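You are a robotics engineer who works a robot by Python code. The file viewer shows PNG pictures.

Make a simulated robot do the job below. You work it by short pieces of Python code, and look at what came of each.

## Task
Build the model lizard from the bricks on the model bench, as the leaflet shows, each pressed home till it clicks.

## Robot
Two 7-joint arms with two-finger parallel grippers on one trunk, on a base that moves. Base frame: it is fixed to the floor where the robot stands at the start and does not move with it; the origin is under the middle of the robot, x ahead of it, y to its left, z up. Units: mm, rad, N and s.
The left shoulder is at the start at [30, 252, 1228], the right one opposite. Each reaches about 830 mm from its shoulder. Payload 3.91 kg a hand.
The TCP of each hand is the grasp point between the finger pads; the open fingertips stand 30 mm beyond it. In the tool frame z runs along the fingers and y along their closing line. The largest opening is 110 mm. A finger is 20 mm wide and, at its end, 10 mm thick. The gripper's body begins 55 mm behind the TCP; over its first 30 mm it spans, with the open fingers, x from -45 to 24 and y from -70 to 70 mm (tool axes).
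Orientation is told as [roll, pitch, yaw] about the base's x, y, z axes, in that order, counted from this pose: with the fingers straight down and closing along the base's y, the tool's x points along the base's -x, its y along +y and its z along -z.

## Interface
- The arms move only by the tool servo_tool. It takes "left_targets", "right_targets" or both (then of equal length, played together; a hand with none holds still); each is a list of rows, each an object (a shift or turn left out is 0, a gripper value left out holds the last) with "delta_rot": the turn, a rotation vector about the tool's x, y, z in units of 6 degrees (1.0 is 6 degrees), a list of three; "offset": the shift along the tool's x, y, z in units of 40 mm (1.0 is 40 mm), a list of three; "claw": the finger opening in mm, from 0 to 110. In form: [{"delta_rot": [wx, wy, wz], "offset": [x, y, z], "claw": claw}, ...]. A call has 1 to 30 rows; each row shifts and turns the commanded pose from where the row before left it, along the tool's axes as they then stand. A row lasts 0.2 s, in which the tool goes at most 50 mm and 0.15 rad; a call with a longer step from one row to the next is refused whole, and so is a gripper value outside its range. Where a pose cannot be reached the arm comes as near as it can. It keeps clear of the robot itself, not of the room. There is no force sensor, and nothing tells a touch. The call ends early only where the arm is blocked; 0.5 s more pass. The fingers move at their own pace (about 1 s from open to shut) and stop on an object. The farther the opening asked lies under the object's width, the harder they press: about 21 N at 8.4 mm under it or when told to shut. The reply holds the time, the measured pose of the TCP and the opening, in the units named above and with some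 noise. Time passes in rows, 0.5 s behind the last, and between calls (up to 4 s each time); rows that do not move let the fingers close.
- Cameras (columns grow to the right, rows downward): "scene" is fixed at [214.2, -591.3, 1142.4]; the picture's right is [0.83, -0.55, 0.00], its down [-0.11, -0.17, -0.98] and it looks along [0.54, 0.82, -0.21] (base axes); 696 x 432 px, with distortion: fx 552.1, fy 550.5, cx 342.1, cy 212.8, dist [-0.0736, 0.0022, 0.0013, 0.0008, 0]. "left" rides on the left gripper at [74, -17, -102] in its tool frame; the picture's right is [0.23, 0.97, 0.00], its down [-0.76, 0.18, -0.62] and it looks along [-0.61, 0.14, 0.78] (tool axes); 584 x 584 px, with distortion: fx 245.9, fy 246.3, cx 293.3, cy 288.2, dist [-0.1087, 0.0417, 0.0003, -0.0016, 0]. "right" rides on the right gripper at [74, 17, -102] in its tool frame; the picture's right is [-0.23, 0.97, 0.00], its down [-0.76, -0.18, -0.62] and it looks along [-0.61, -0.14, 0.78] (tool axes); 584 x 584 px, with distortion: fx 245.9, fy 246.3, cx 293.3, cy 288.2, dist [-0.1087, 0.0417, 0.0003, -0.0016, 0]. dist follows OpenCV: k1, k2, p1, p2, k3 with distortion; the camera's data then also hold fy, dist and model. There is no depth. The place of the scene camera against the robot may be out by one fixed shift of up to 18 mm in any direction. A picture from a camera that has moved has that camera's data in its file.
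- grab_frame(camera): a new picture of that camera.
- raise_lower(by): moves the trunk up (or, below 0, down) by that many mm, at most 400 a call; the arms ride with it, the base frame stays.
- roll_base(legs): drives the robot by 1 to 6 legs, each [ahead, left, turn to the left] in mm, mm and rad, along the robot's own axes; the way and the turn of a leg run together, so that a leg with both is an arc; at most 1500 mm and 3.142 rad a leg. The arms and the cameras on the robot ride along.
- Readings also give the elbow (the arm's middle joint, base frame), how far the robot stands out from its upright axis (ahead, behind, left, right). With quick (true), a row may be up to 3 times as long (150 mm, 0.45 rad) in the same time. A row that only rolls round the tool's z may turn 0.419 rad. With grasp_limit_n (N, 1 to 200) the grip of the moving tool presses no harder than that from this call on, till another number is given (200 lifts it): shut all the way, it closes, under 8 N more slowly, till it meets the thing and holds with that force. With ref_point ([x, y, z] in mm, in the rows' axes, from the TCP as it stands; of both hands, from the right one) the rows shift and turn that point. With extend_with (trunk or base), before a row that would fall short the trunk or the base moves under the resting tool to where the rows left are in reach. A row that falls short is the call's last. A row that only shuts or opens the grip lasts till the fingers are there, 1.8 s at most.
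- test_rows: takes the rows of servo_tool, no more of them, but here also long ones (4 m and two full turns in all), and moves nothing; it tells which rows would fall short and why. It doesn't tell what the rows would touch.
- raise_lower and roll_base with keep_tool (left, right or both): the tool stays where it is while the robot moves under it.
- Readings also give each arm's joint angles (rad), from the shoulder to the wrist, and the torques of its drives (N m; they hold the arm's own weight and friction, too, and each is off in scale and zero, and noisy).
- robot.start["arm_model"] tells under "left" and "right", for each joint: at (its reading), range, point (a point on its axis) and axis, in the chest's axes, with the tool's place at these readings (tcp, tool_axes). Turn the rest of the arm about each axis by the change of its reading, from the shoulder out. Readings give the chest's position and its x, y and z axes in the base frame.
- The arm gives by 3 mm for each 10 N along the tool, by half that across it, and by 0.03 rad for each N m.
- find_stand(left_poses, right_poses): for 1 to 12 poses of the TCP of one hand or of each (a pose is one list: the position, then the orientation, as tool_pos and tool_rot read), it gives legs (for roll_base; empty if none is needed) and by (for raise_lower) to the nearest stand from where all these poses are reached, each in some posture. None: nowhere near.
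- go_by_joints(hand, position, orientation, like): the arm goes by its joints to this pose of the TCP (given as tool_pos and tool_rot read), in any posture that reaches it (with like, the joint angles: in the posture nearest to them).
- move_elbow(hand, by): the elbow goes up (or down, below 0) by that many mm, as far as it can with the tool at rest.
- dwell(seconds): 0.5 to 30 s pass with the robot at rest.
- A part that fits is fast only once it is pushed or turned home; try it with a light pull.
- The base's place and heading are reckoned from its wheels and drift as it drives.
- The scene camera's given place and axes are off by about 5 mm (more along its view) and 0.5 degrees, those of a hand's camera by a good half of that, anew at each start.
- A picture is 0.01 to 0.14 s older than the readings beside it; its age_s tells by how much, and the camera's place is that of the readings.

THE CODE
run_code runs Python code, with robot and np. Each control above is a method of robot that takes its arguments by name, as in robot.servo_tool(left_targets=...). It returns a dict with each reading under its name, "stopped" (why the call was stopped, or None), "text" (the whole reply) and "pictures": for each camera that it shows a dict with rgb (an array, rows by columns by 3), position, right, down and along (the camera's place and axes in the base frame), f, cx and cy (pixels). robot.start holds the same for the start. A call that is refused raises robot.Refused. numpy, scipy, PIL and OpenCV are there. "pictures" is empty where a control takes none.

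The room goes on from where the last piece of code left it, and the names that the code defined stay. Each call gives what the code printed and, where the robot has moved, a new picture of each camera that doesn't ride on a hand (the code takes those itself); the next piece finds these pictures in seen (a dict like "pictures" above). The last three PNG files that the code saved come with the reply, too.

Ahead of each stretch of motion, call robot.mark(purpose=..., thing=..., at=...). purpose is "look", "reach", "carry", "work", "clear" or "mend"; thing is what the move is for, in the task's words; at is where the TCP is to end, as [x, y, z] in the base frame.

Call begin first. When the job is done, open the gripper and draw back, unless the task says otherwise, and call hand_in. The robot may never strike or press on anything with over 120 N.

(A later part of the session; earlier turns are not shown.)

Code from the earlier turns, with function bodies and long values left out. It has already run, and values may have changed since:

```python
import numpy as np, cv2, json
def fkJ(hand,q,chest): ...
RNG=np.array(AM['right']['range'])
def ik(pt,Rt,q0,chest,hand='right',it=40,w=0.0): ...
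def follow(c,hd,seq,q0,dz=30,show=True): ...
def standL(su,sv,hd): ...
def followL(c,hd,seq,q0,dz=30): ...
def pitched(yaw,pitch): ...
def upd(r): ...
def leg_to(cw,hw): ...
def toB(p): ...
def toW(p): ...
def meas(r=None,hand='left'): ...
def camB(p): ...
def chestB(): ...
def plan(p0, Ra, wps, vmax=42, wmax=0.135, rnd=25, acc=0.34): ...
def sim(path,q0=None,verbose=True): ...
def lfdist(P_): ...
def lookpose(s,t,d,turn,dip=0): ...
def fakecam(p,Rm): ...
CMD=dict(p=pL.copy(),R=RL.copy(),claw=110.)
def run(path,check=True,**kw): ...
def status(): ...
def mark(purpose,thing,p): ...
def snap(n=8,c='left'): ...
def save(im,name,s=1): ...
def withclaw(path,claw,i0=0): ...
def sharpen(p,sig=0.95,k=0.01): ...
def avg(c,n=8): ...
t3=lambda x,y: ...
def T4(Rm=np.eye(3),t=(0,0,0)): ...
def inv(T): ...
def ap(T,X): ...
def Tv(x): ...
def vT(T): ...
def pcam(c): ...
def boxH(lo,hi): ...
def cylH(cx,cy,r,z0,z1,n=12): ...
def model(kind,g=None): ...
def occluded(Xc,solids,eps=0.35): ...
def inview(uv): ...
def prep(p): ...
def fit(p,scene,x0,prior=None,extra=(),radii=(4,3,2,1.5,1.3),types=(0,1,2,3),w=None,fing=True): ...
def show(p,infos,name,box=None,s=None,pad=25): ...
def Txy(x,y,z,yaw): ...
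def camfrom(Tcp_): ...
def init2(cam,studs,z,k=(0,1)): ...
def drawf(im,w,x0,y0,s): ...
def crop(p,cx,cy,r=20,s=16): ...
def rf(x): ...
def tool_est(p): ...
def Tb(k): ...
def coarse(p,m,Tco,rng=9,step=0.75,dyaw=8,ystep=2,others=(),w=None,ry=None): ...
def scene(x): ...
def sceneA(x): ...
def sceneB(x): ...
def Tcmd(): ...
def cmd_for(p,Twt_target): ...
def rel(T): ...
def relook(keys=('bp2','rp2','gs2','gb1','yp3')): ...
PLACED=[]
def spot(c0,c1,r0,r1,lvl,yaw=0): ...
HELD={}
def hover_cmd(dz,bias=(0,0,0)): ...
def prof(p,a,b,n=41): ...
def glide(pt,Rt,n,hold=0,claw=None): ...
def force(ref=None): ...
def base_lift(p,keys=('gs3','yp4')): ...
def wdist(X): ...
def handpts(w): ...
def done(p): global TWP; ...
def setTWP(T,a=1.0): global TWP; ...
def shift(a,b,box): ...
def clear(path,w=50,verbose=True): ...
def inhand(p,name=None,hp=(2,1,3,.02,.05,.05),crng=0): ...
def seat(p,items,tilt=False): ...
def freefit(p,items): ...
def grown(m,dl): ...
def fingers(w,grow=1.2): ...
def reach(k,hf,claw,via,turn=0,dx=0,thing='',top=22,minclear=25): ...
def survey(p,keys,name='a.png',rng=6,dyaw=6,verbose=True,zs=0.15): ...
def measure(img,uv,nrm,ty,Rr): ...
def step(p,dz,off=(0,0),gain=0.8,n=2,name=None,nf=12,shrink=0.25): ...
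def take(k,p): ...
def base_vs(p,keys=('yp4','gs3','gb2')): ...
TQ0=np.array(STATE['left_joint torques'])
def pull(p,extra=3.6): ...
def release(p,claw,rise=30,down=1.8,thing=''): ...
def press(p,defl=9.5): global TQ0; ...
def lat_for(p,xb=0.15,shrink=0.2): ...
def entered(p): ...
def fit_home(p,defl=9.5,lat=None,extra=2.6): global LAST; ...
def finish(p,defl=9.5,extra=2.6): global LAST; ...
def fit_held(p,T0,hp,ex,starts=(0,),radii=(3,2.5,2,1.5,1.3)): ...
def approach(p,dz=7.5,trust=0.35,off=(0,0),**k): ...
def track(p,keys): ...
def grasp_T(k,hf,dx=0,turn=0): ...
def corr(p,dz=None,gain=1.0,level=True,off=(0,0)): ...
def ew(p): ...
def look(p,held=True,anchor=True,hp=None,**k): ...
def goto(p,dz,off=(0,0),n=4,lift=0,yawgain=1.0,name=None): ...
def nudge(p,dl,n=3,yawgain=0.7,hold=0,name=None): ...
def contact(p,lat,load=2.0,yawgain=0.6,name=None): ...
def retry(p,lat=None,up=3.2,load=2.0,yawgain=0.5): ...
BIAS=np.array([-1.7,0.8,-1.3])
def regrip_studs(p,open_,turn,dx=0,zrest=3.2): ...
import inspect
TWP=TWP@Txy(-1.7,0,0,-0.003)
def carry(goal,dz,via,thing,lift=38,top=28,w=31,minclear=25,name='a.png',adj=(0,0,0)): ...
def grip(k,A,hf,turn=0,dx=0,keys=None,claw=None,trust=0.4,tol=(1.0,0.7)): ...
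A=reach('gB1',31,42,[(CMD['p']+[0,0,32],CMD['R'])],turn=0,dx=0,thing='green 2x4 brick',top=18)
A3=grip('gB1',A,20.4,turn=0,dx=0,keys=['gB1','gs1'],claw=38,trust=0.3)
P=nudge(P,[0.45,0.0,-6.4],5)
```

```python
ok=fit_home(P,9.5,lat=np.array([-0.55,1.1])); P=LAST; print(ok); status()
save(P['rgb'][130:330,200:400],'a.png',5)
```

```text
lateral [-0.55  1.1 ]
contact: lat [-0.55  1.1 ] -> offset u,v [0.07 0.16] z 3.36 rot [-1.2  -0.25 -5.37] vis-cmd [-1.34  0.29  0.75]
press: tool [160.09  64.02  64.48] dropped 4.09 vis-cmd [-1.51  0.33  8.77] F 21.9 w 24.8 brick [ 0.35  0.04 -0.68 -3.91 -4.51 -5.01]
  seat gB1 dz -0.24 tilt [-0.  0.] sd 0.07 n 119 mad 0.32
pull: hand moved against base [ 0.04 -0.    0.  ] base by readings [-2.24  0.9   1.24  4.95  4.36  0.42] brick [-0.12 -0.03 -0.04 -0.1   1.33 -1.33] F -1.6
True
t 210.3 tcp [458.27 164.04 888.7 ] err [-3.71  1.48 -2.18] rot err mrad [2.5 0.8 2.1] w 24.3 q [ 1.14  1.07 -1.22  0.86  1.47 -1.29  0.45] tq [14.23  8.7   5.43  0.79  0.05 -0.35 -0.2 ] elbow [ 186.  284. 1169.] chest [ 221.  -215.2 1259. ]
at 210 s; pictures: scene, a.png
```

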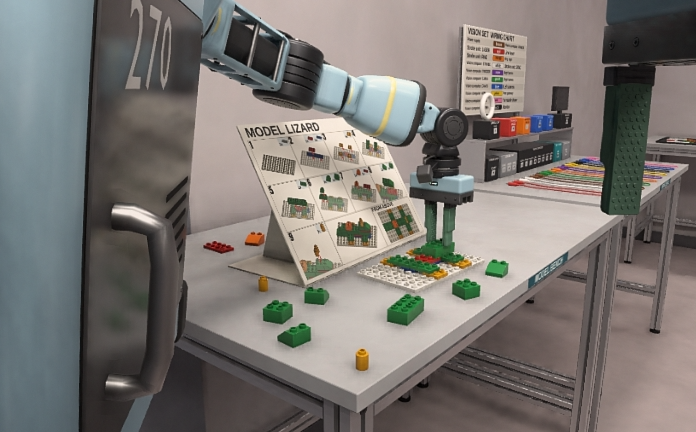

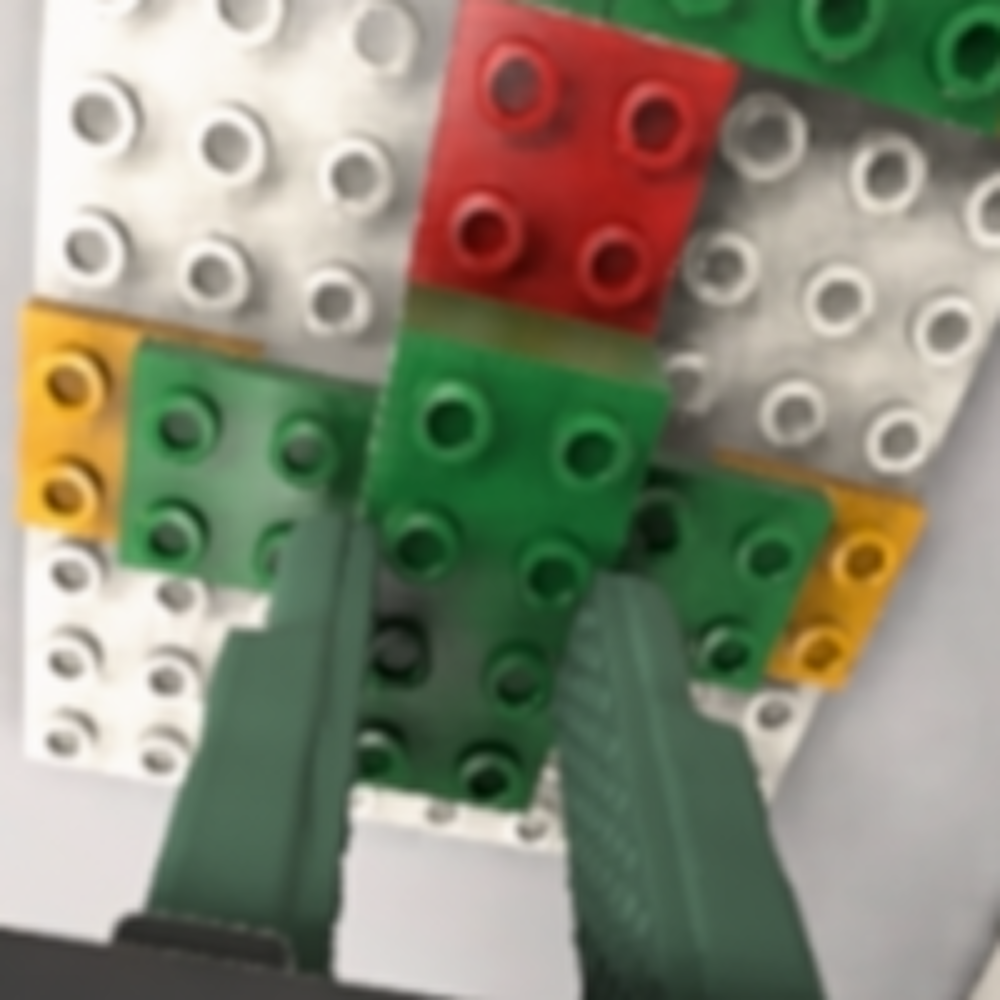

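```python
print(P['Twt'][:3,3]-P['cmd'])
release(P,36,down=1.3,thing='green 2x4 brick')
A=reach('gB2',31,42,[(CMD['p']+[0,0,22],CMD['R'])],turn=0,dx=0,thing='green 2x4 brick',top=18)
inf=survey(A,['gB2'],name='a.png')
save(A['rgb'],'b.png',2)
```

```text
[-1.47  0.32 -2.6 ]
rows 10 hand clear 93 arm clear 52 wall 300 ik err 0 margin 0.53 q [ 0.97  1.29 -1.31  1.98  1.2  -1.24  1.67]
t 213.6 tcp [210.33  67.34 879.1 ] err [-3.37 -0.86 -2.7 ] rot err mrad [0.6 2.1 1.5] w 41.9 q [ 0.99  1.28 -1.36  1.97  1.2  -1.23  1.68] tq [ 8.98  7.66  6.24  2.36  0.11 -0.09 -0.15] elbow [ 166.  351. 1184.] chest [ 219.5 -213.5 1261.2]
plane dz -0.09 tilt [-0.08 -0.09] mad 0.18
  gB2 [210.32  74.15] yaw 9.7 n 177 mad 0.18 moved [-1.68  5.15]
at 214 s; pictures: scene, a.png, b.png
```

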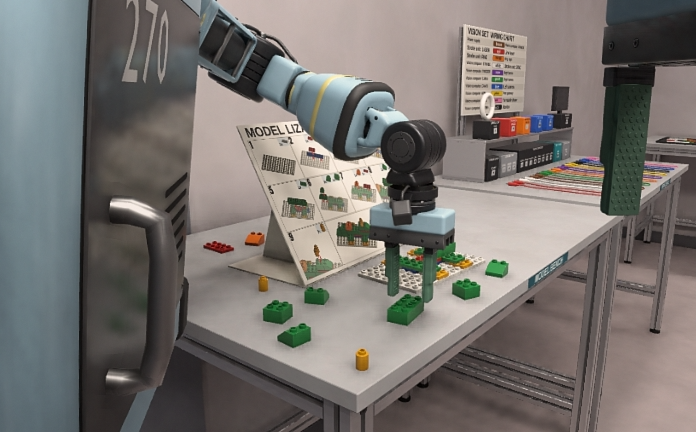

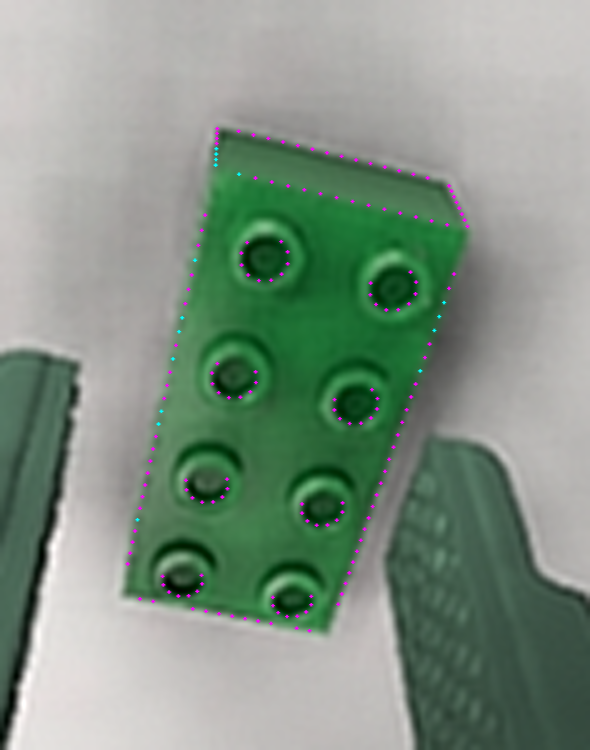

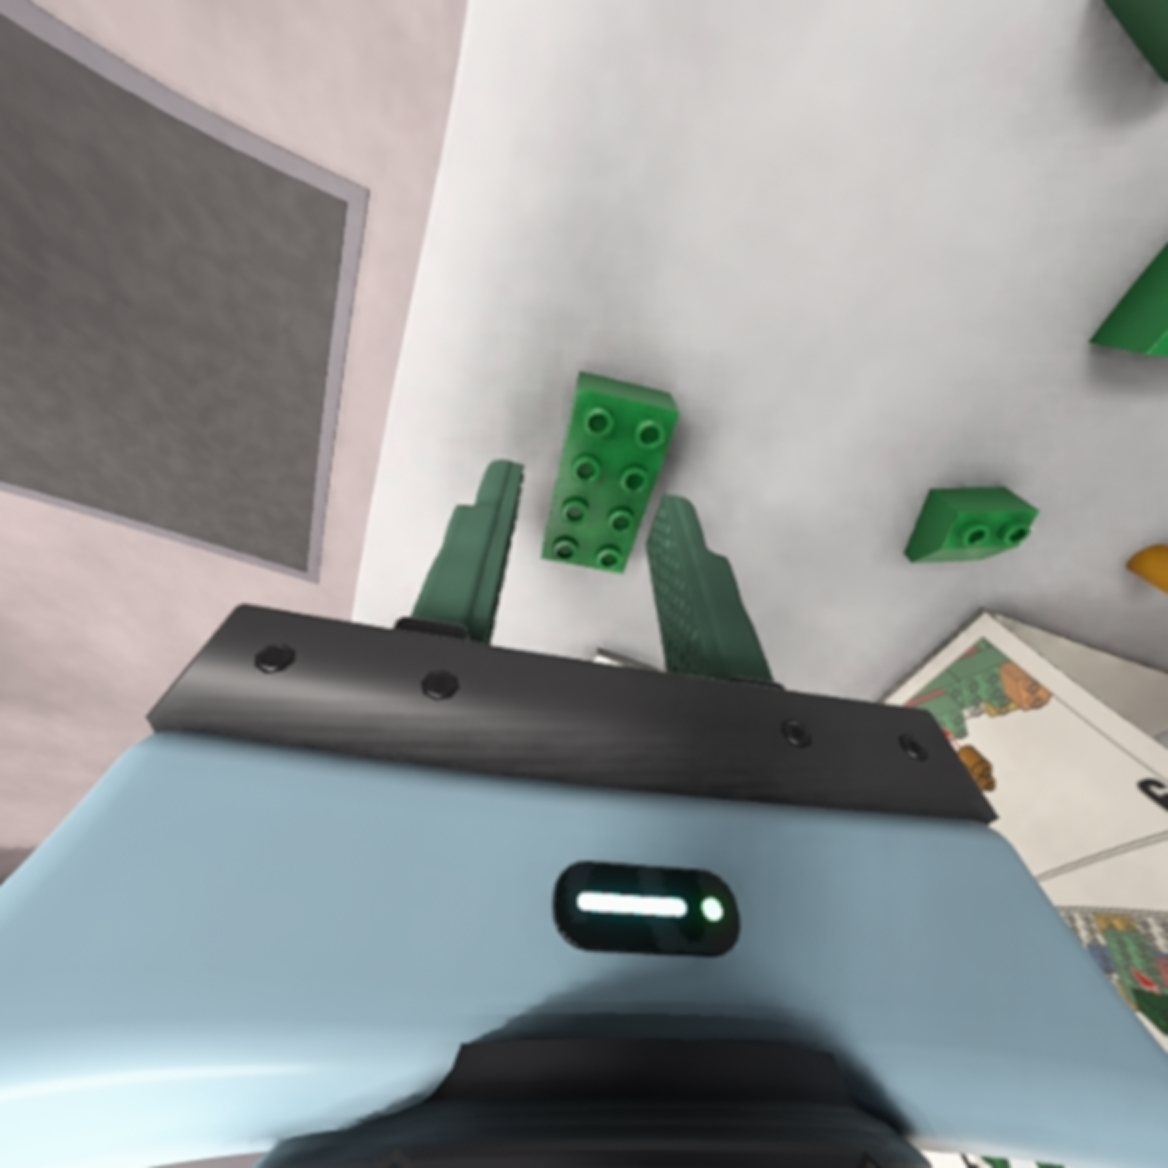

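```python
A3=grip('gB2',A,20.4,turn=0,dx=0,keys=['gB2','gs1'],claw=38,trust=0.3); status()
save(A3['rgb'][130:330,200:400],'a.png',4)
```

```text
before closing, off by [-0.58 -0.37 -0.67]
w 24.8
plane dz 0.09 tilt [ 0.2  -0.04] mad 0.15
  gB2 [211.05  75.24] yaw 9.6 n 132 mad 0.16 moved [-0.05  0.55]
  gs1 [174.74 217.46] yaw -154.3 n 120 mad 0.14 moved [-0.05  0.26]
brick in tool [ -0.52   0.21 -53.55  -1.36  -1.44   0.13]
t 215.1 tcp [211.34  75.1  870.9 ] err [-1.16  1.6  -0.98] rot err mrad [ 1.3  3.3 -0.7] w 24.8 q [ 0.97  1.29 -1.37  1.96  1.19 -1.2   1.66] tq [ 9.19  7.9   6.37  2.78 -0.03 -0.14 -0.09] elbow [ 165.  353. 1182.] chest [ 219.4 -213.5 1261.2]
at 215 s; pictures: scene, a.png
```

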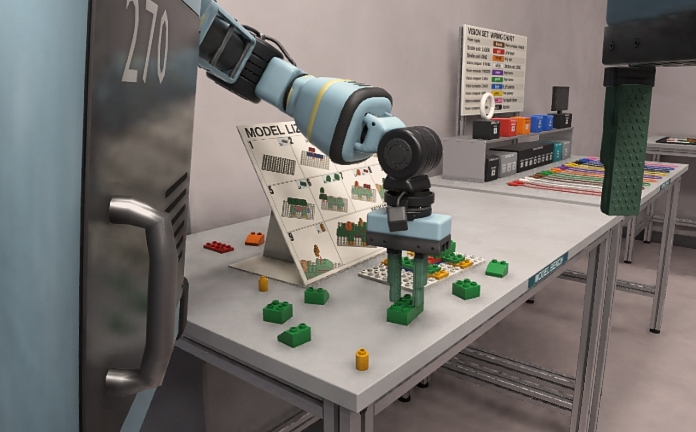

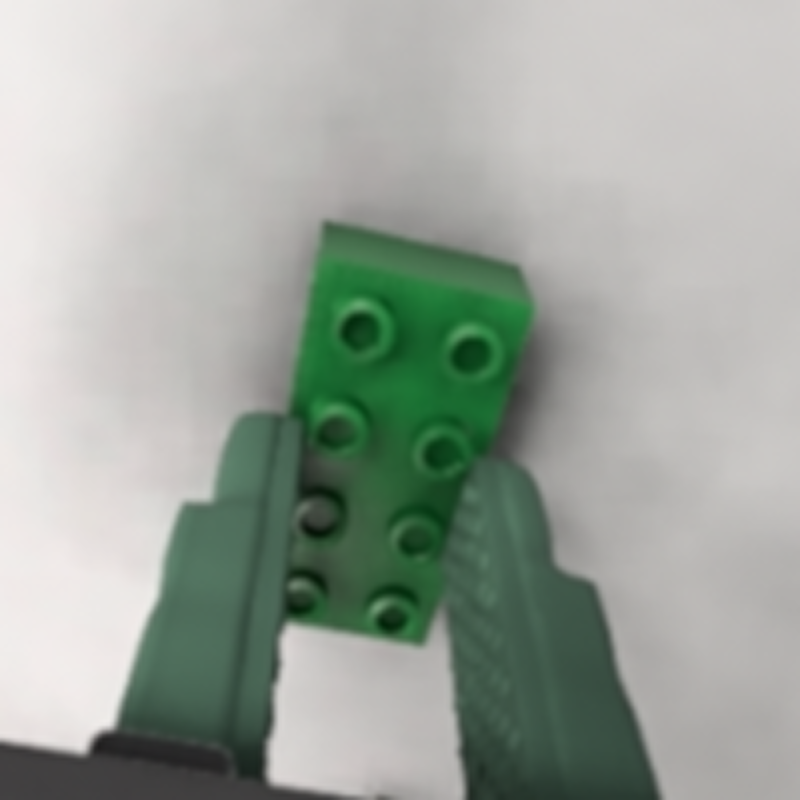

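```python
P=carry(spot(4,7,3,4,2,0),11.5,[],'green 2x4 brick',w=25,lift=42,top=22,adj=(-2.4,0.4,0))
```

```text
rows 13 hand clear 94 arm clear 56 wall 288 ik err 0 margin 0.49 q [ 1.08  1.29 -1.28  1.31  1.49 -1.24  0.71]
base n 846 mad 0.15 | tool [94.85 65.16 77.26] | vis-cmd [-0.94  1.96 -1.89] | base by readings [-0.9  -0.49  0.63  0.67  1.93 -0.67]
held n 144 mad 0.21 grow 0.23 w 24.7 slip [-0.01 -0.04 -0.    0.33  0.3   1.18] 
   BRICK vs GOAL [-1.56  1.13 10.9  -4.65 -3.52  6.91]
offset u,v [-1.47  1.24]
t 218.1 tcp [393.89 167.58 901.6 ] err [-2.53  0.82 -1.35] rot err mrad [-3.4 -1.2  3.4] w 24.7 q [ 1.08  1.29 -1.29  1.31  1.5  -1.22  0.71] tq [10.58  9.54  6.77  0.29  0.   -0.15 -0.11] elbow [ 168.  350. 1197.] chest [ 219.  -214.1 1260.7]
at 218 s; pictures: scene, a.png
```

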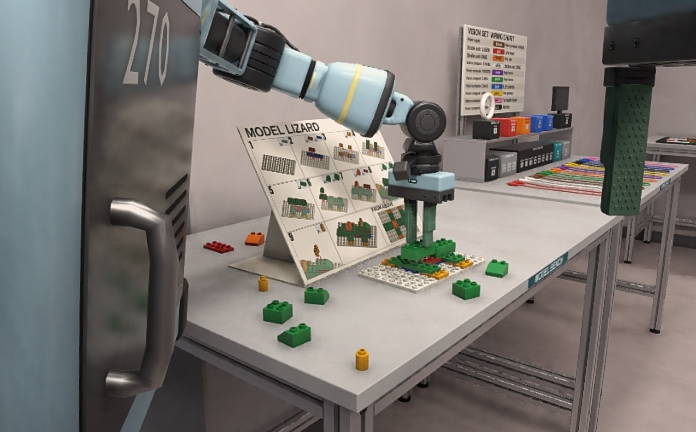

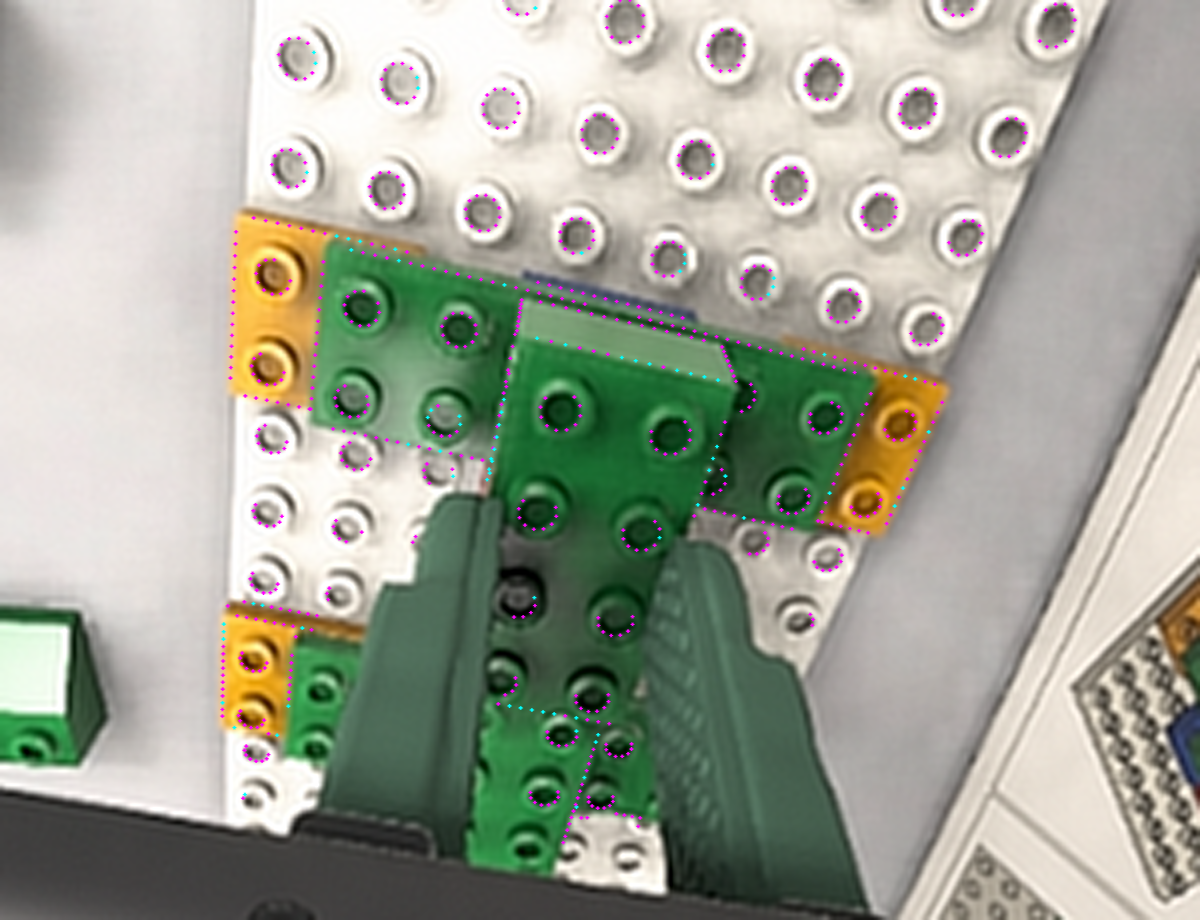

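```python
P=nudge(P,[1.0,-0.1,-6.0],5,yawgain=0.5); status()
```

```text
cmd [ 1.  -0.1 -6. ] -> offset u,v [-1.25  0.29] z 5.93 rot [-0.62  3.59 -1.2 ] vis-cmd [-1.48  0.93 -0.88]
t 219.2 tcp [394.22 166.63 896.5 ] err [-3.26  0.06 -0.45] rot err mrad [-0.7  1.5  0.8] w 24.7 q [ 1.08  1.28 -1.29  1.29  1.49 -1.23  0.7 ] tq [10.18  9.45  6.72  0.58 -0.06 -0.19 -0.14] elbow [ 172.  346. 1194.] chest [ 218.9 -214.1 1260.7]
at 219 s; pictures: scene
```

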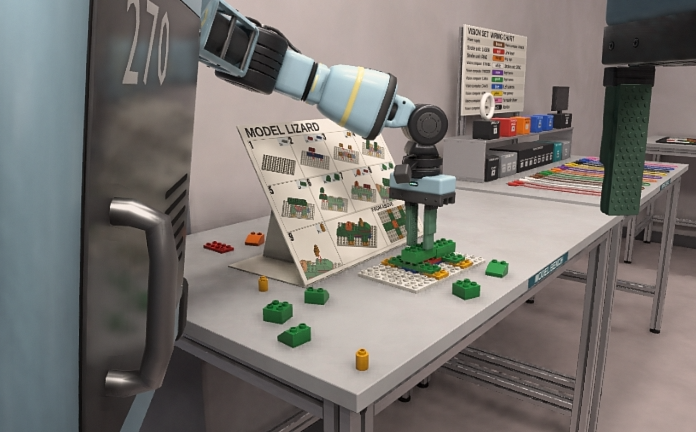

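```python
ok=fit_home(P,9.5,lat=np.array([1.25,-0.1])); P=LAST; print(ok); status()
save(P['rgb'][130:330,200:400],'a.png',5)
```

```text
lateral [ 1.25 -0.1 ]
contact: lat [ 1.25 -0.1 ] -> offset u,v [0.18 0.02] z 2.96 rot [-0.08  0.82  0.58] vis-cmd [-1.36  0.77  1.08]
press: tool [96.65 63.98 65.27] dropped 4.04 vis-cmd [-1.48  0.95  8.42] F 19.1 w 25.0 brick [ 0.64  0.1  -0.98 -5.79 -1.26  2.98]
  seat gB2 dz 0.73 tilt [-0.  0.] sd 0.07 n 143 mad 0.31
NOT SEATED
False
t 221.5 tcp [397.05 165.94 887.2 ] err [-1.63 -0.52  6.55] rot err mrad [-6.3 -4.1  3.1] w 25.0 q [ 1.06  1.26 -1.29  1.27  1.49 -1.2   0.69] tq [ 3.43  4.91  0.52  0.31  0.08 -0.04 -0.18] elbow [ 170.  343. 1192.] chest [ 217.8 -214.6 1261.7]
at 222 s; pictures: scene, a.png
```

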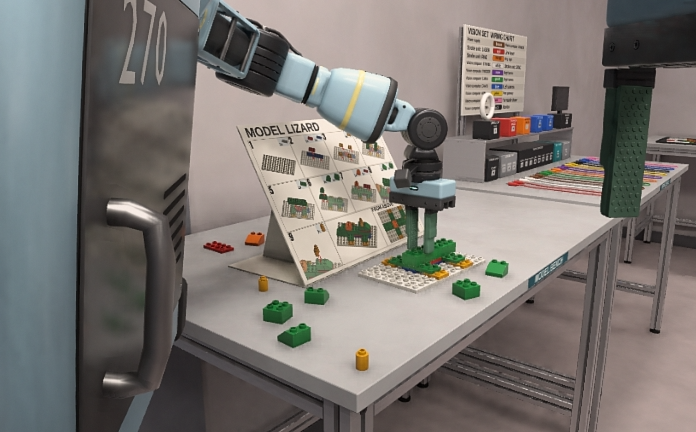

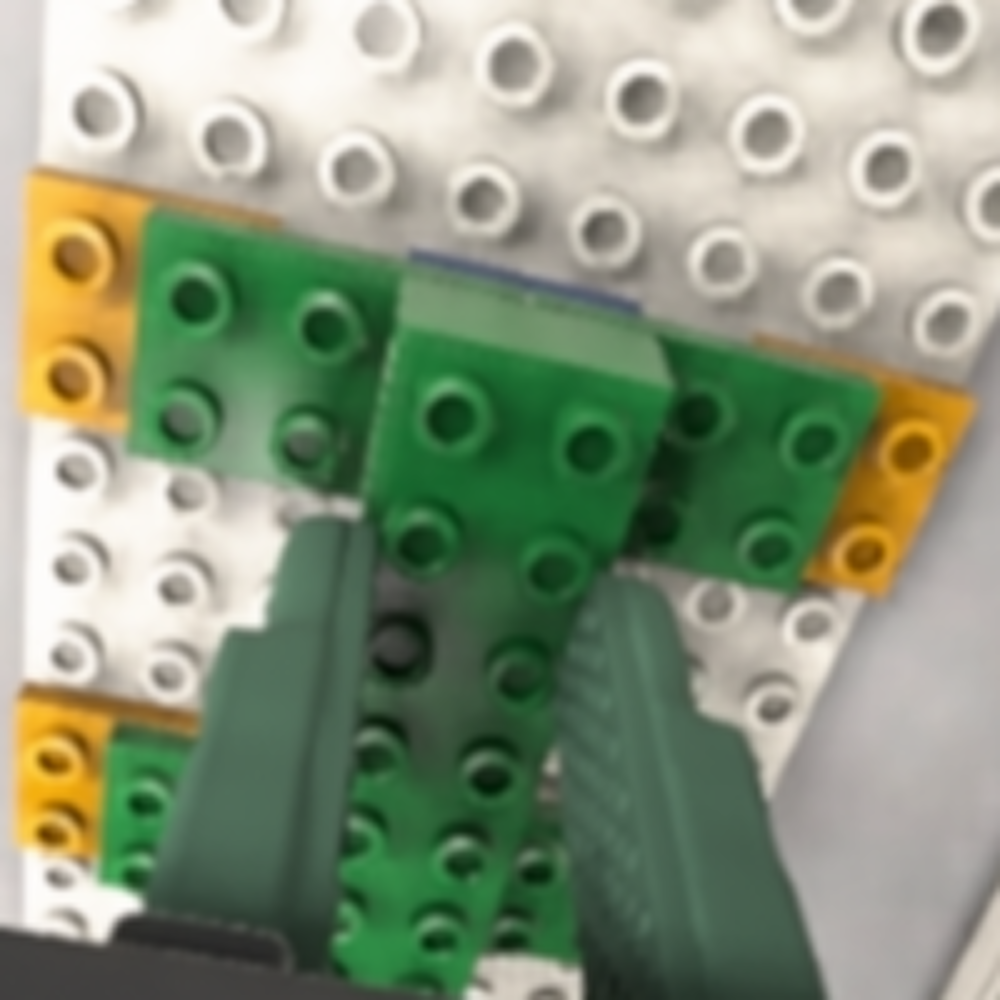

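```python
P=look(snap(16),name='a.png')
seat(P,[('gB2','b4',HELD['goal'])]+[x for x in PLACED if x[0] in('gB1','gp4','gp3','gp2','gp1','yp1','yp2','yp3','yp4')])
seat(P,[('gB2','b4',HELD['goal'])],tilt=True)
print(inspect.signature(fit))
```

```text
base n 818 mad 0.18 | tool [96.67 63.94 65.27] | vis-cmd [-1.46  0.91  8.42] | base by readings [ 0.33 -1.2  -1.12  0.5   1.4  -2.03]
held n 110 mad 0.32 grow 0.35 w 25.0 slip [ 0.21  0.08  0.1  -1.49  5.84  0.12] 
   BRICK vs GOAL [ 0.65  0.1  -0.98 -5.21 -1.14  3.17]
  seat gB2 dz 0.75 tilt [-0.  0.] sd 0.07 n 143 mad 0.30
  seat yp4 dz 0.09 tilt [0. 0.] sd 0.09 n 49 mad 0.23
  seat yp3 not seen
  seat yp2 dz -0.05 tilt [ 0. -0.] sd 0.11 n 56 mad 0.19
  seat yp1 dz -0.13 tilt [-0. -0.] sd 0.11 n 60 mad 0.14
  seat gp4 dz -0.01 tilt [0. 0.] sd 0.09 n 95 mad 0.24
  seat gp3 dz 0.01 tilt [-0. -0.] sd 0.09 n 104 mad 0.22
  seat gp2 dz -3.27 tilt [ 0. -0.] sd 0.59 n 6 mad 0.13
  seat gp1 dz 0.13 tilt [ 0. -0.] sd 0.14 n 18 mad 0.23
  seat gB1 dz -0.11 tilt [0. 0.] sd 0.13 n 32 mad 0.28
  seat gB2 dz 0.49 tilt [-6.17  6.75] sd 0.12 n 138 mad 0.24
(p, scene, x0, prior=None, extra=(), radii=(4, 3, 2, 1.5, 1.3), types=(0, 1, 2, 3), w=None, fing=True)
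at 222 s; pictures: a.png
```

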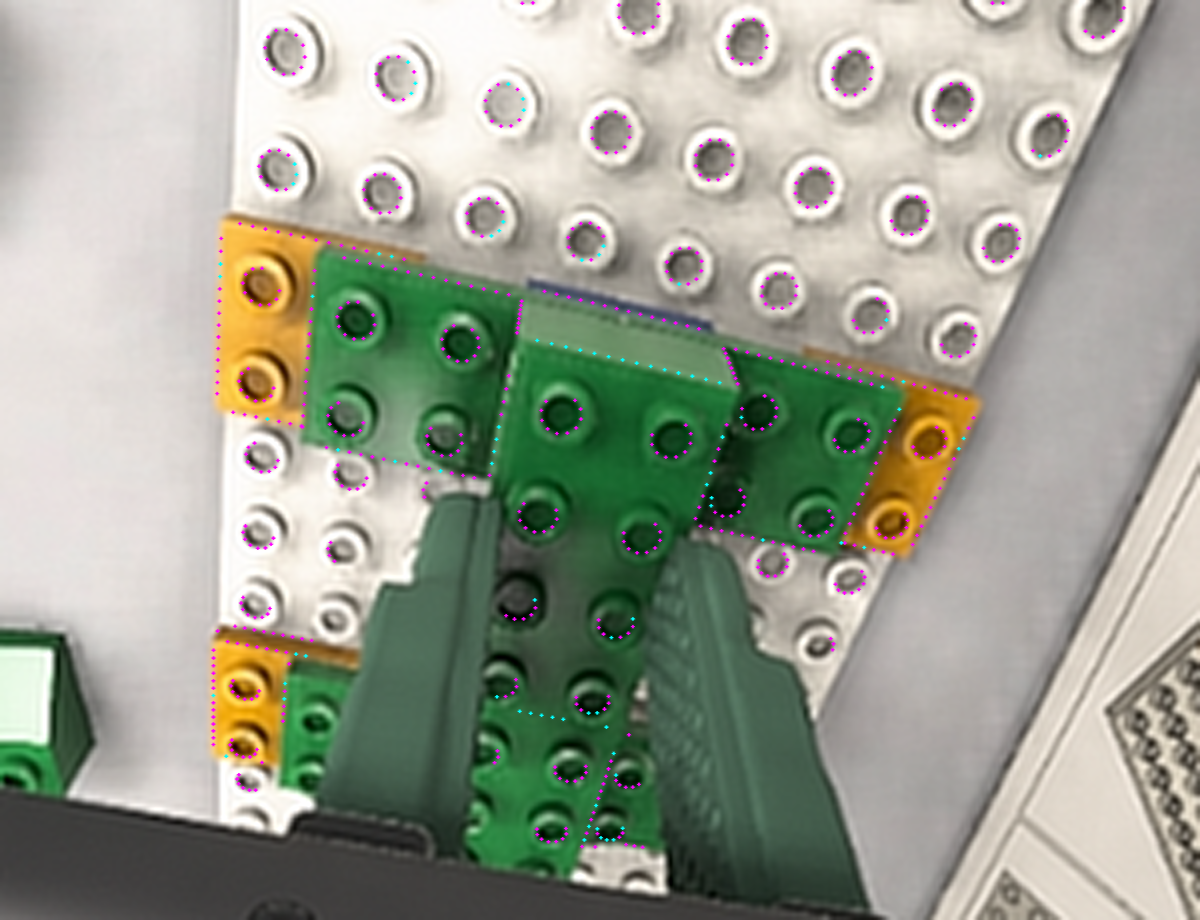

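```python
TQ=TQ0.copy(); mark('work','green 2x4 brick',CMD['p']+[0,0,7])
run(glide(CMD['p']-[0,0,4.0],CMD['R'],2)); P2=look(snap(16),name='a.png'); print('F',force(TQ))
seat(P2,[('gB2','b4',HELD['goal'])]+[x for x in PLACED if x[0] in('gB1','gp4','gp3')]); seat(P2,[('gB2','b4',HELD['goal'])],tilt=True); status()
```

```text
base n 905 mad 0.19 | tool [96.69 63.81 64.36] | vis-cmd [-1.46  0.77 11.52] | base by readings [ 0.41 -1.2  -0.2  -1.55  0.21 -1.83]
held n 107 mad 0.37 grow 0.34 w 24.9 slip [ 0.21  0.07  0.1  -1.46  5.73 -0.07] 
   BRICK vs GOAL [ 0.6   0.1  -1.89 -2.62 -0.15  2.88]
F (array([ 2.54,  0.66, 22.16]), np.float64(23.790116442058203))
  seat gB2 dz -0.11 tilt [-0.  0.] sd 0.08 n 134 mad 0.30
  seat gp4 dz -0.02 tilt [ 0. -0.] sd 0.09 n 92 mad 0.26
  seat gp3 dz 0.11 tilt [-0. -0.] sd 0.10 n 100 mad 0.24
  seat gB1 dz -0.29 tilt [-0. -0.] sd 0.12 n 36 mad 0.31
  seat gB2 dz -0.34 tilt [-4.03  4.82] sd 0.13 n 129 mad 0.27
t 222.1 tcp [397.05 165.94 887.2 ] err [-1.63 -0.52 10.55] rot err mrad [-5.3 -4.1  3.1] w 24.9 q [ 1.06  1.26 -1.29  1.26  1.49 -1.2   0.69] tq [ 1.29  4.11 -0.6   1.07  0.25  0.14 -0.06] elbow [ 171.  341. 1188.] chest [ 216.8 -215.6 1261.5]
at 222 s; pictures: scene, a.png
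```

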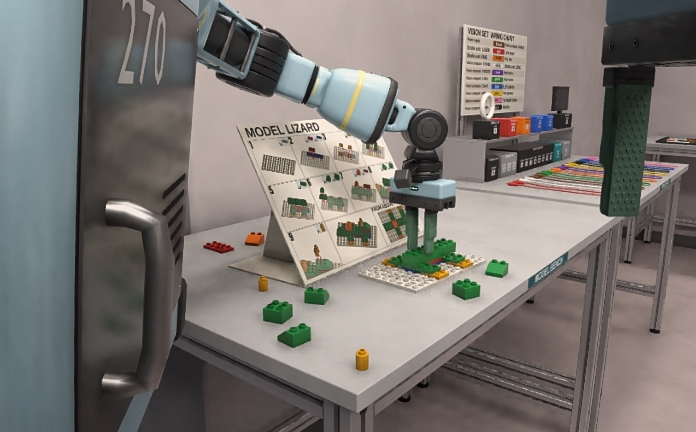

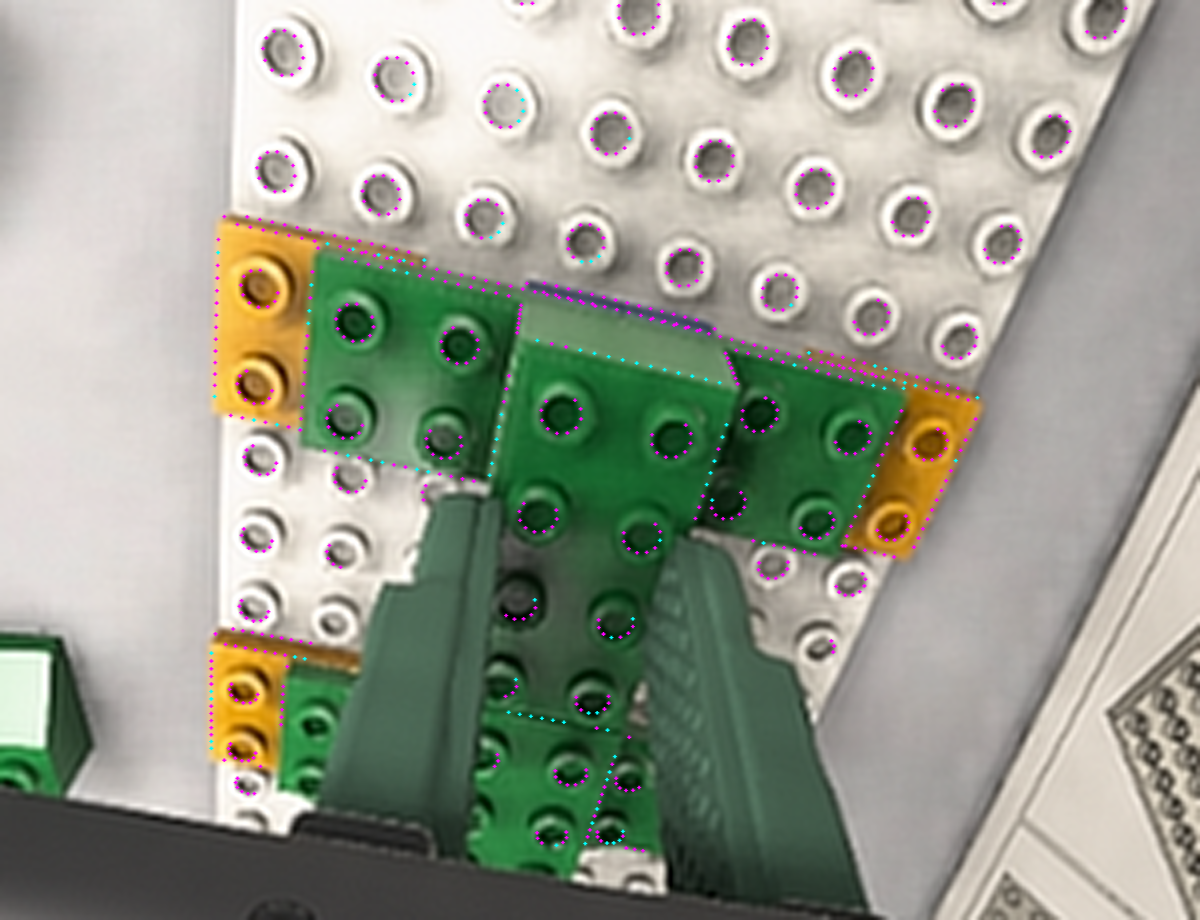

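```python
P=pull(P2,2.8); status(); print(P['Twt'][:3,3]-P['cmd'])
seat(P,[('gB2','b4',HELD['goal'])]+[x for x in PLACED if x[0] in('gB1','gp4','gp3','gp1','gp2')])
print(base_vs(P2,('gb2','gs3')),base_vs(P,('gb2','gs3')))
```

```text
pull: hand moved against base [ 0.01  0.   -0.06] base by readings [-1.26 -0.39  1.67  0.87  5.99 -4.85] brick [ 0.01 -0.03 -0.07 -0.31  0.48  1.86] F -3.1
t 223.1 tcp [397.   166.79 888.7 ] err [-1.67  0.33 -2.26] rot err mrad [-1.9  1.6  1.1] w 24.7 q [ 1.06  1.27 -1.28  1.28  1.49 -1.21  0.69] tq [11.83 10.08  7.04  0.38  0.11 -0.26 -0.17] elbow [ 167.  340. 1192.] chest [ 220.1 -214.8 1262.8]
[-1.44  0.77 -2.86]
  seat gB2 dz -0.08 tilt [-0.  0.] sd 0.08 n 135 mad 0.31
  seat gp4 dz -0.02 tilt [ 0. -0.] sd 0.09 n 93 mad 0.23
  seat gp3 dz 0.13 tilt [-0. -0.] sd 0.10 n 100 mad 0.27
  seat gp2 dz -1.41 tilt [ 0. -0.] sd 0.65 n 8 mad 0.22
  seat gp1 dz 0.13 tilt [ 0. -0.] sd 0.14 n 17 mad 0.24
  seat gB1 dz -0.14 tilt [0. 0.] sd 0.14 n 27 mad 0.22
[('gb2', array([ 48.9 , -62.48])), ('gs3', array([177.5 , -48.75]))] [('gb2', array([ 50.72, -61.98])), ('gs3', array([179.27, -48.22]))]
at 223 s; pictures: scene
```

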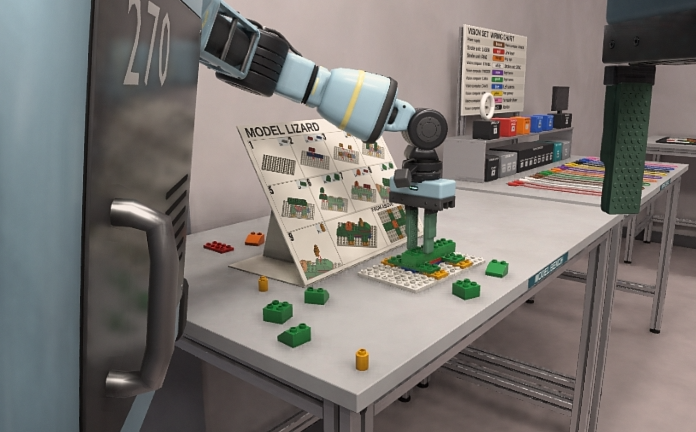

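```python
release(P,36,down=1.5,thing='green 2x4 brick')
A=reach('gb2',31,42,[(CMD['p']+[0,0,20],CMD['R'])],turn=0,dx=0,thing='green 2x2 brick',top=18)
inf=survey(A,['gb2'],name='a.png')
save(A['rgb'],'b.png',2); print(RNG)
```

```text
rows 7 hand clear 86 arm clear 67 wall 316 ik err 0 margin 0.71 q [ 1.12  1.09 -1.31  1.43  1.35 -1.27  0.72]
t 225.8 tcp [342.23  43.51 880.  ] err [-0.53 -0.79 -1.8 ] rot err mrad [-2.4  2.1  3.6] w 41.5 q [ 1.12  1.09 -1.32  1.43  1.35 -1.27  0.72] tq [12.91  7.52  6.93  1.95 -0.01 -0.06 -0.11] elbow [ 185.  291. 1165.] chest [ 219.9 -214.6 1263. ]
plane dz -0.02 tilt [ 0.   -0.03] mad 0.12
  gb2 [340.98  43.49] yaw -22.3 n 116 mad 0.12 moved [-0.08 -1.61]
[[-1.15  2.97]
 [-0.4   2.57]
 [-2.57  2.57]
 [ 0.03  2.51]
 [-2.86  2.86]
 [-2.01  2.01]
 [-3.    3.  ]]
at 226 s; pictures: scene, a.png, b.png
```

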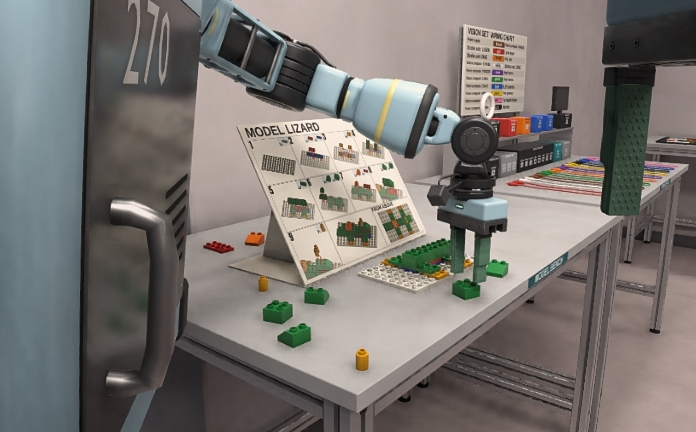

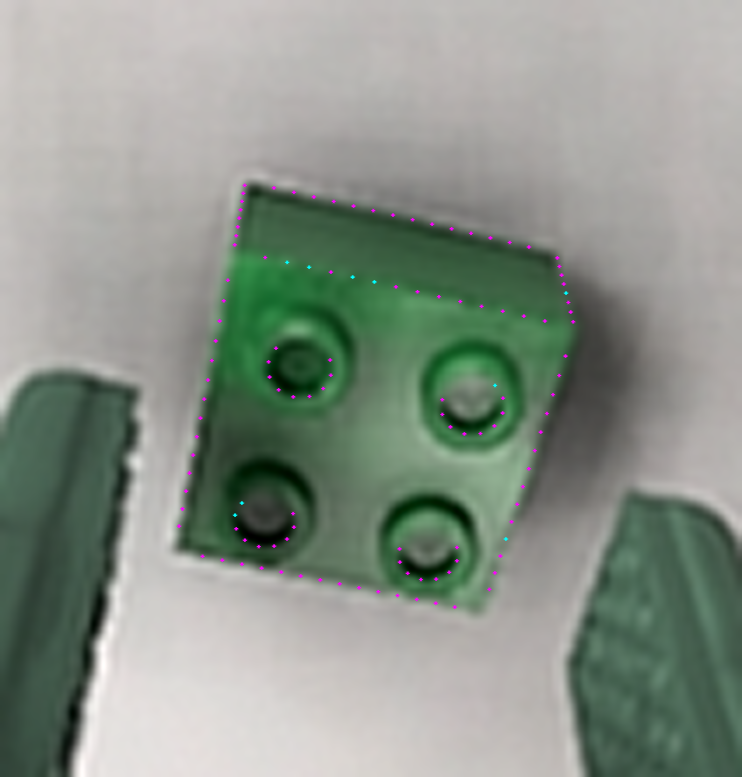

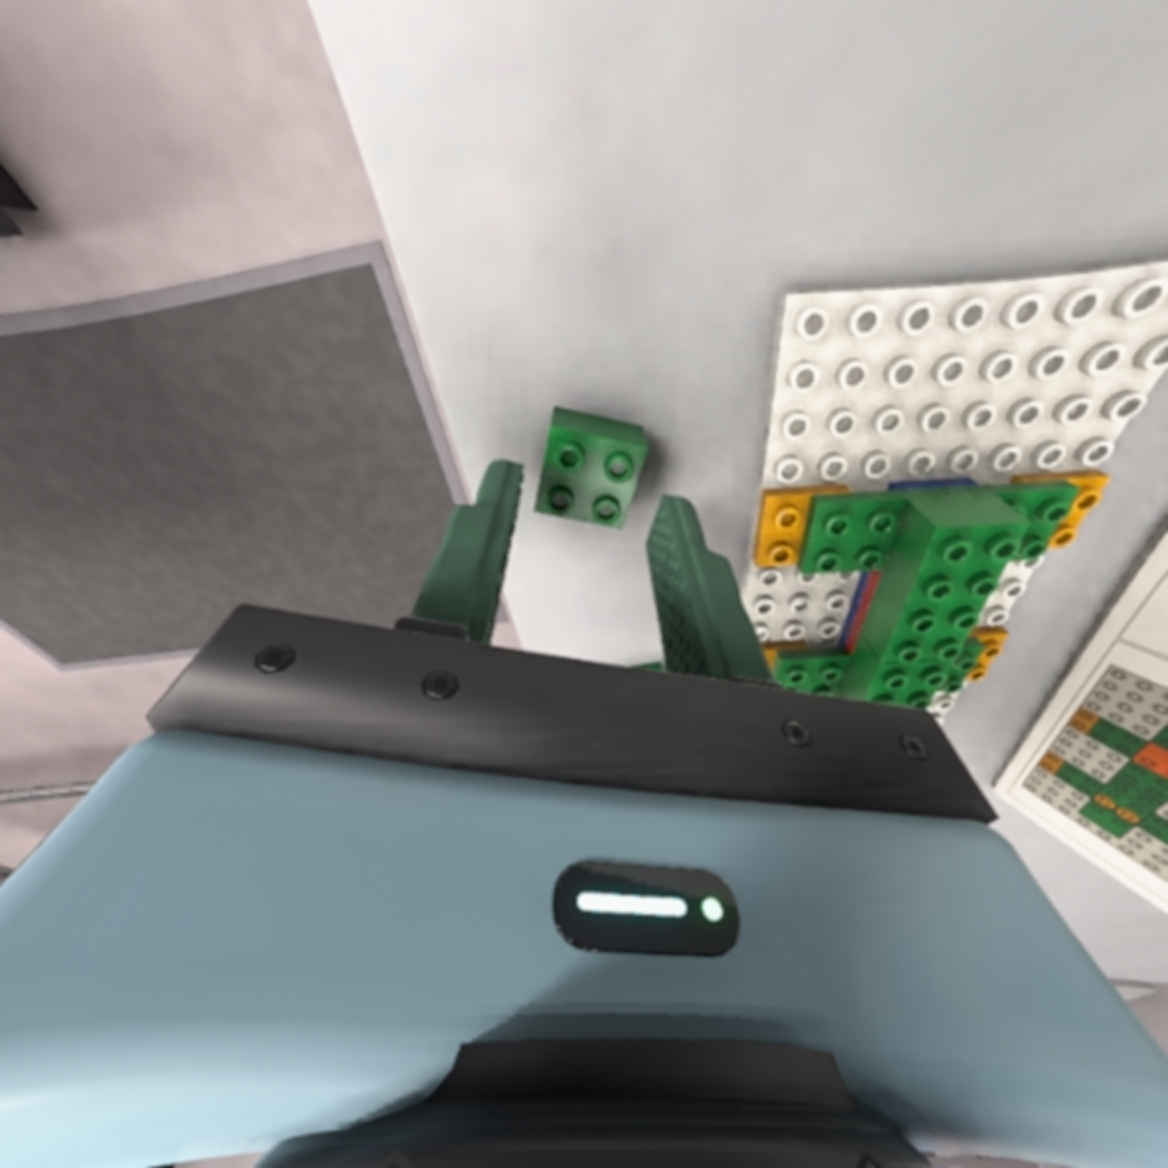

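```python
Q=look(dict(A),held=False,name='b.png',box=(360,130,584,380),rng=4.5); seat(Q,[x for x in PLACED if x[0] not in('bp1','bp2')])
A3=grip('gb2',A,20.2,turn=0,dx=0,keys=['gb2'],claw=38,trust=0.3); status()
save(A3['rgb'][130:330,200:400],'a.png',4)
Q=look(dict(A3),held=False,name=None,rng=4.5)
```

```text
base n 1046 mad 0.22 | tool [ 52.21 -62.46  56.23] | vis-cmd [ 1.    0.2  -1.77] | base by readings [-0.94 -1.29  0.23 -0.5  -1.32 -4.53]
  seat rp2 not seen
  seat yp4 dz 0.22 tilt [0. 0.] sd 0.23 n 6 mad 0.16
  seat yp3 dz 0.02 tilt [-0.  0.] sd 0.09 n 35 mad 0.26
  seat yp2 dz -0.10 tilt [-0. -0.] sd 0.07 n 41 mad 0.19
  seat yp1 dz -0.03 tilt [ 0. -0.] sd 0.08 n 72 mad 0.20
  seat gp4 dz 0.30 tilt [ 0. -0.] sd 0.09 n 53 mad 0.40
  seat gp3 dz 0.01 tilt [-0.  0.] sd 0.06 n 100 mad 0.21
  seat gp2 dz 0.14 tilt [-0. -0.] sd 0.09 n 35 mad 0.18
  seat gp1 dz 0.36 tilt [-0.  0.] sd 0.11 n 28 mad 0.45
  seat gB1 dz 0.05 tilt [ 0. -0.] sd 0.09 n 32 mad 0.36
  seat gB2 dz 0.10 tilt [ 0. -0.] sd 0.04 n 151 mad 0.28
before closing, off by [-1.67  0.53 -0.93]
w 24.8
plane dz -0.10 tilt [-0.06 -0.03] mad 0.16
  gb2 [339.92  44.19] yaw -22.9 n 85 mad 0.16 moved [-0.29 -0.38]
brick in tool [ -0.61   0.16 -52.41  -2.85   2.11  -6.16]
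t 227.6 tcp [340.72  43.05 869.6 ] err [-0.41 -0.64 -0.72] rot err mrad [-1.3 -0.3 -1.3] w 24.8 q [ 1.1   1.08 -1.32  1.41  1.34 -1.25  0.71] tq [12.55  7.75  7.06  1.73  0.09 -0.12 -0.13] elbow [ 184.  289. 1165.] chest [ 219.8 -214.7 1263. ]
base n 1022 mad 0.20 | tool [ 51.01 -61.98  45.86] | vis-cmd [ 1.47  1.38 -0.65] | base by readings [-1.88 -1.23 -0.35 -0.37  0.53 -6.03]
at 228 s; pictures: scene, b.png, a.png
```

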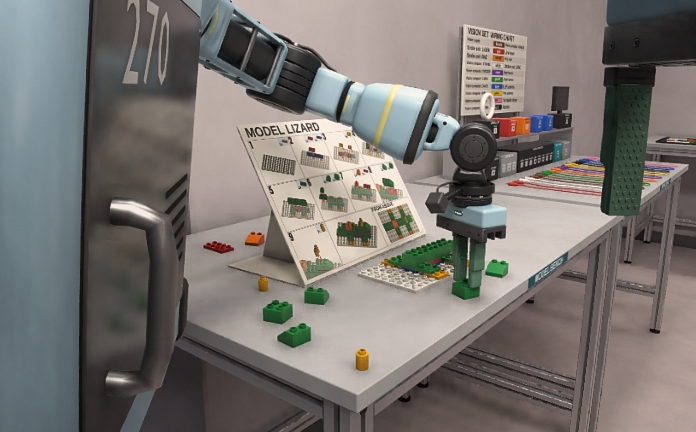

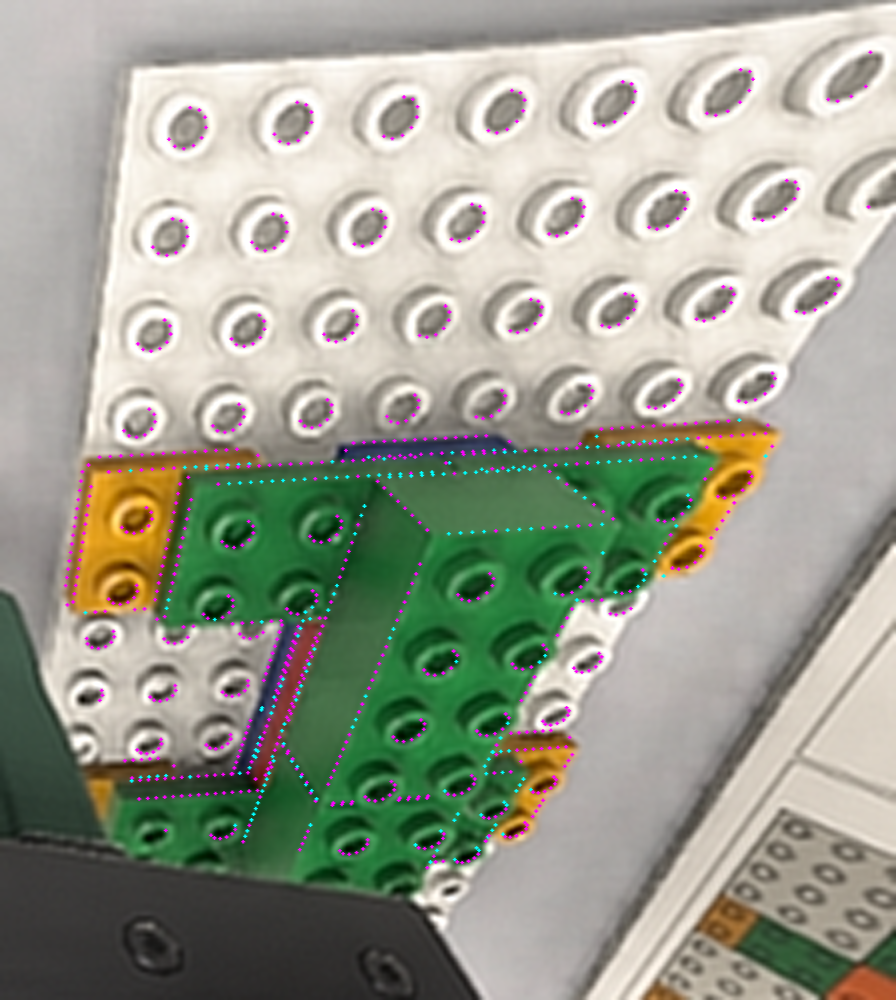

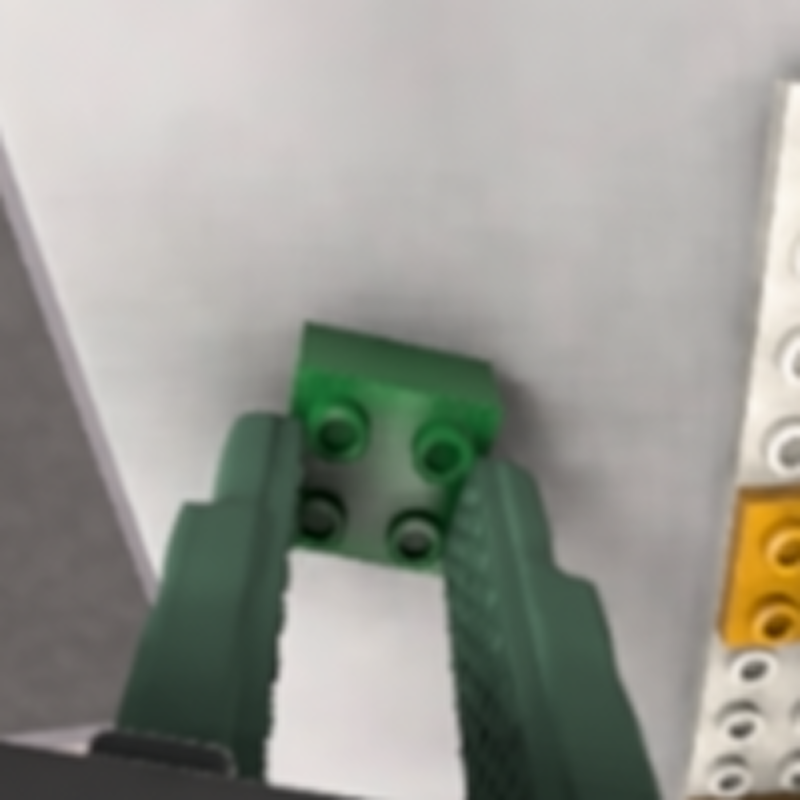

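```python
TWP=TWP@Txy(-0.7,-0.2,0,-0.003)
HELD['goal']=spot(2,3,3,4,0,0); h,hR=hover_cmd(11.5,bias=-BIAS); print(h)
P=carry(spot(2,3,3,4,0,0),11.5,[(h+[-9,-35,22],)],'green 2x2 brick',w=25,lift=38,top=20,adj=(-3.0,0,0))
```

```text
[350.32 169.5  889.01]
rows 11 hand clear 82 arm clear 62 wall 282 ik err 0 margin 0.69 q [ 1.01  1.38 -1.32  1.53  1.45 -1.15  0.86]
base n 461 mad 0.14 | tool [47.35 63.02 64.31] | vis-cmd [ 0.1   0.21 -0.9 ] | base by readings [-0.73 -0.85 -0.44  0.14 -0.84 -2.52]
held n 86 mad 0.25 grow -0.14 w 24.7 slip [ 0.02  0.01  0.    0.12  1.45 -0.64] 
   BRICK vs GOAL [-1.19 -0.74 11.91 -1.2   2.58  5.31]
offset u,v [-1.25 -0.65]
t 230.1 tcp [346.54 168.83 888.3 ] err [-0.78 -0.66 -0.71] rot err mrad [-0.8  0.2  3.1] w 24.7 q [ 0.99  1.38 -1.28  1.53  1.45 -1.15  0.86] tq [ 8.62 10.44  6.82  1.45 -0.01 -0.14 -0.13] elbow [ 155.  375. 1205.] chest [ 219.9 -214.7 1263. ]
at 230 s; pictures: scene, a.png
```

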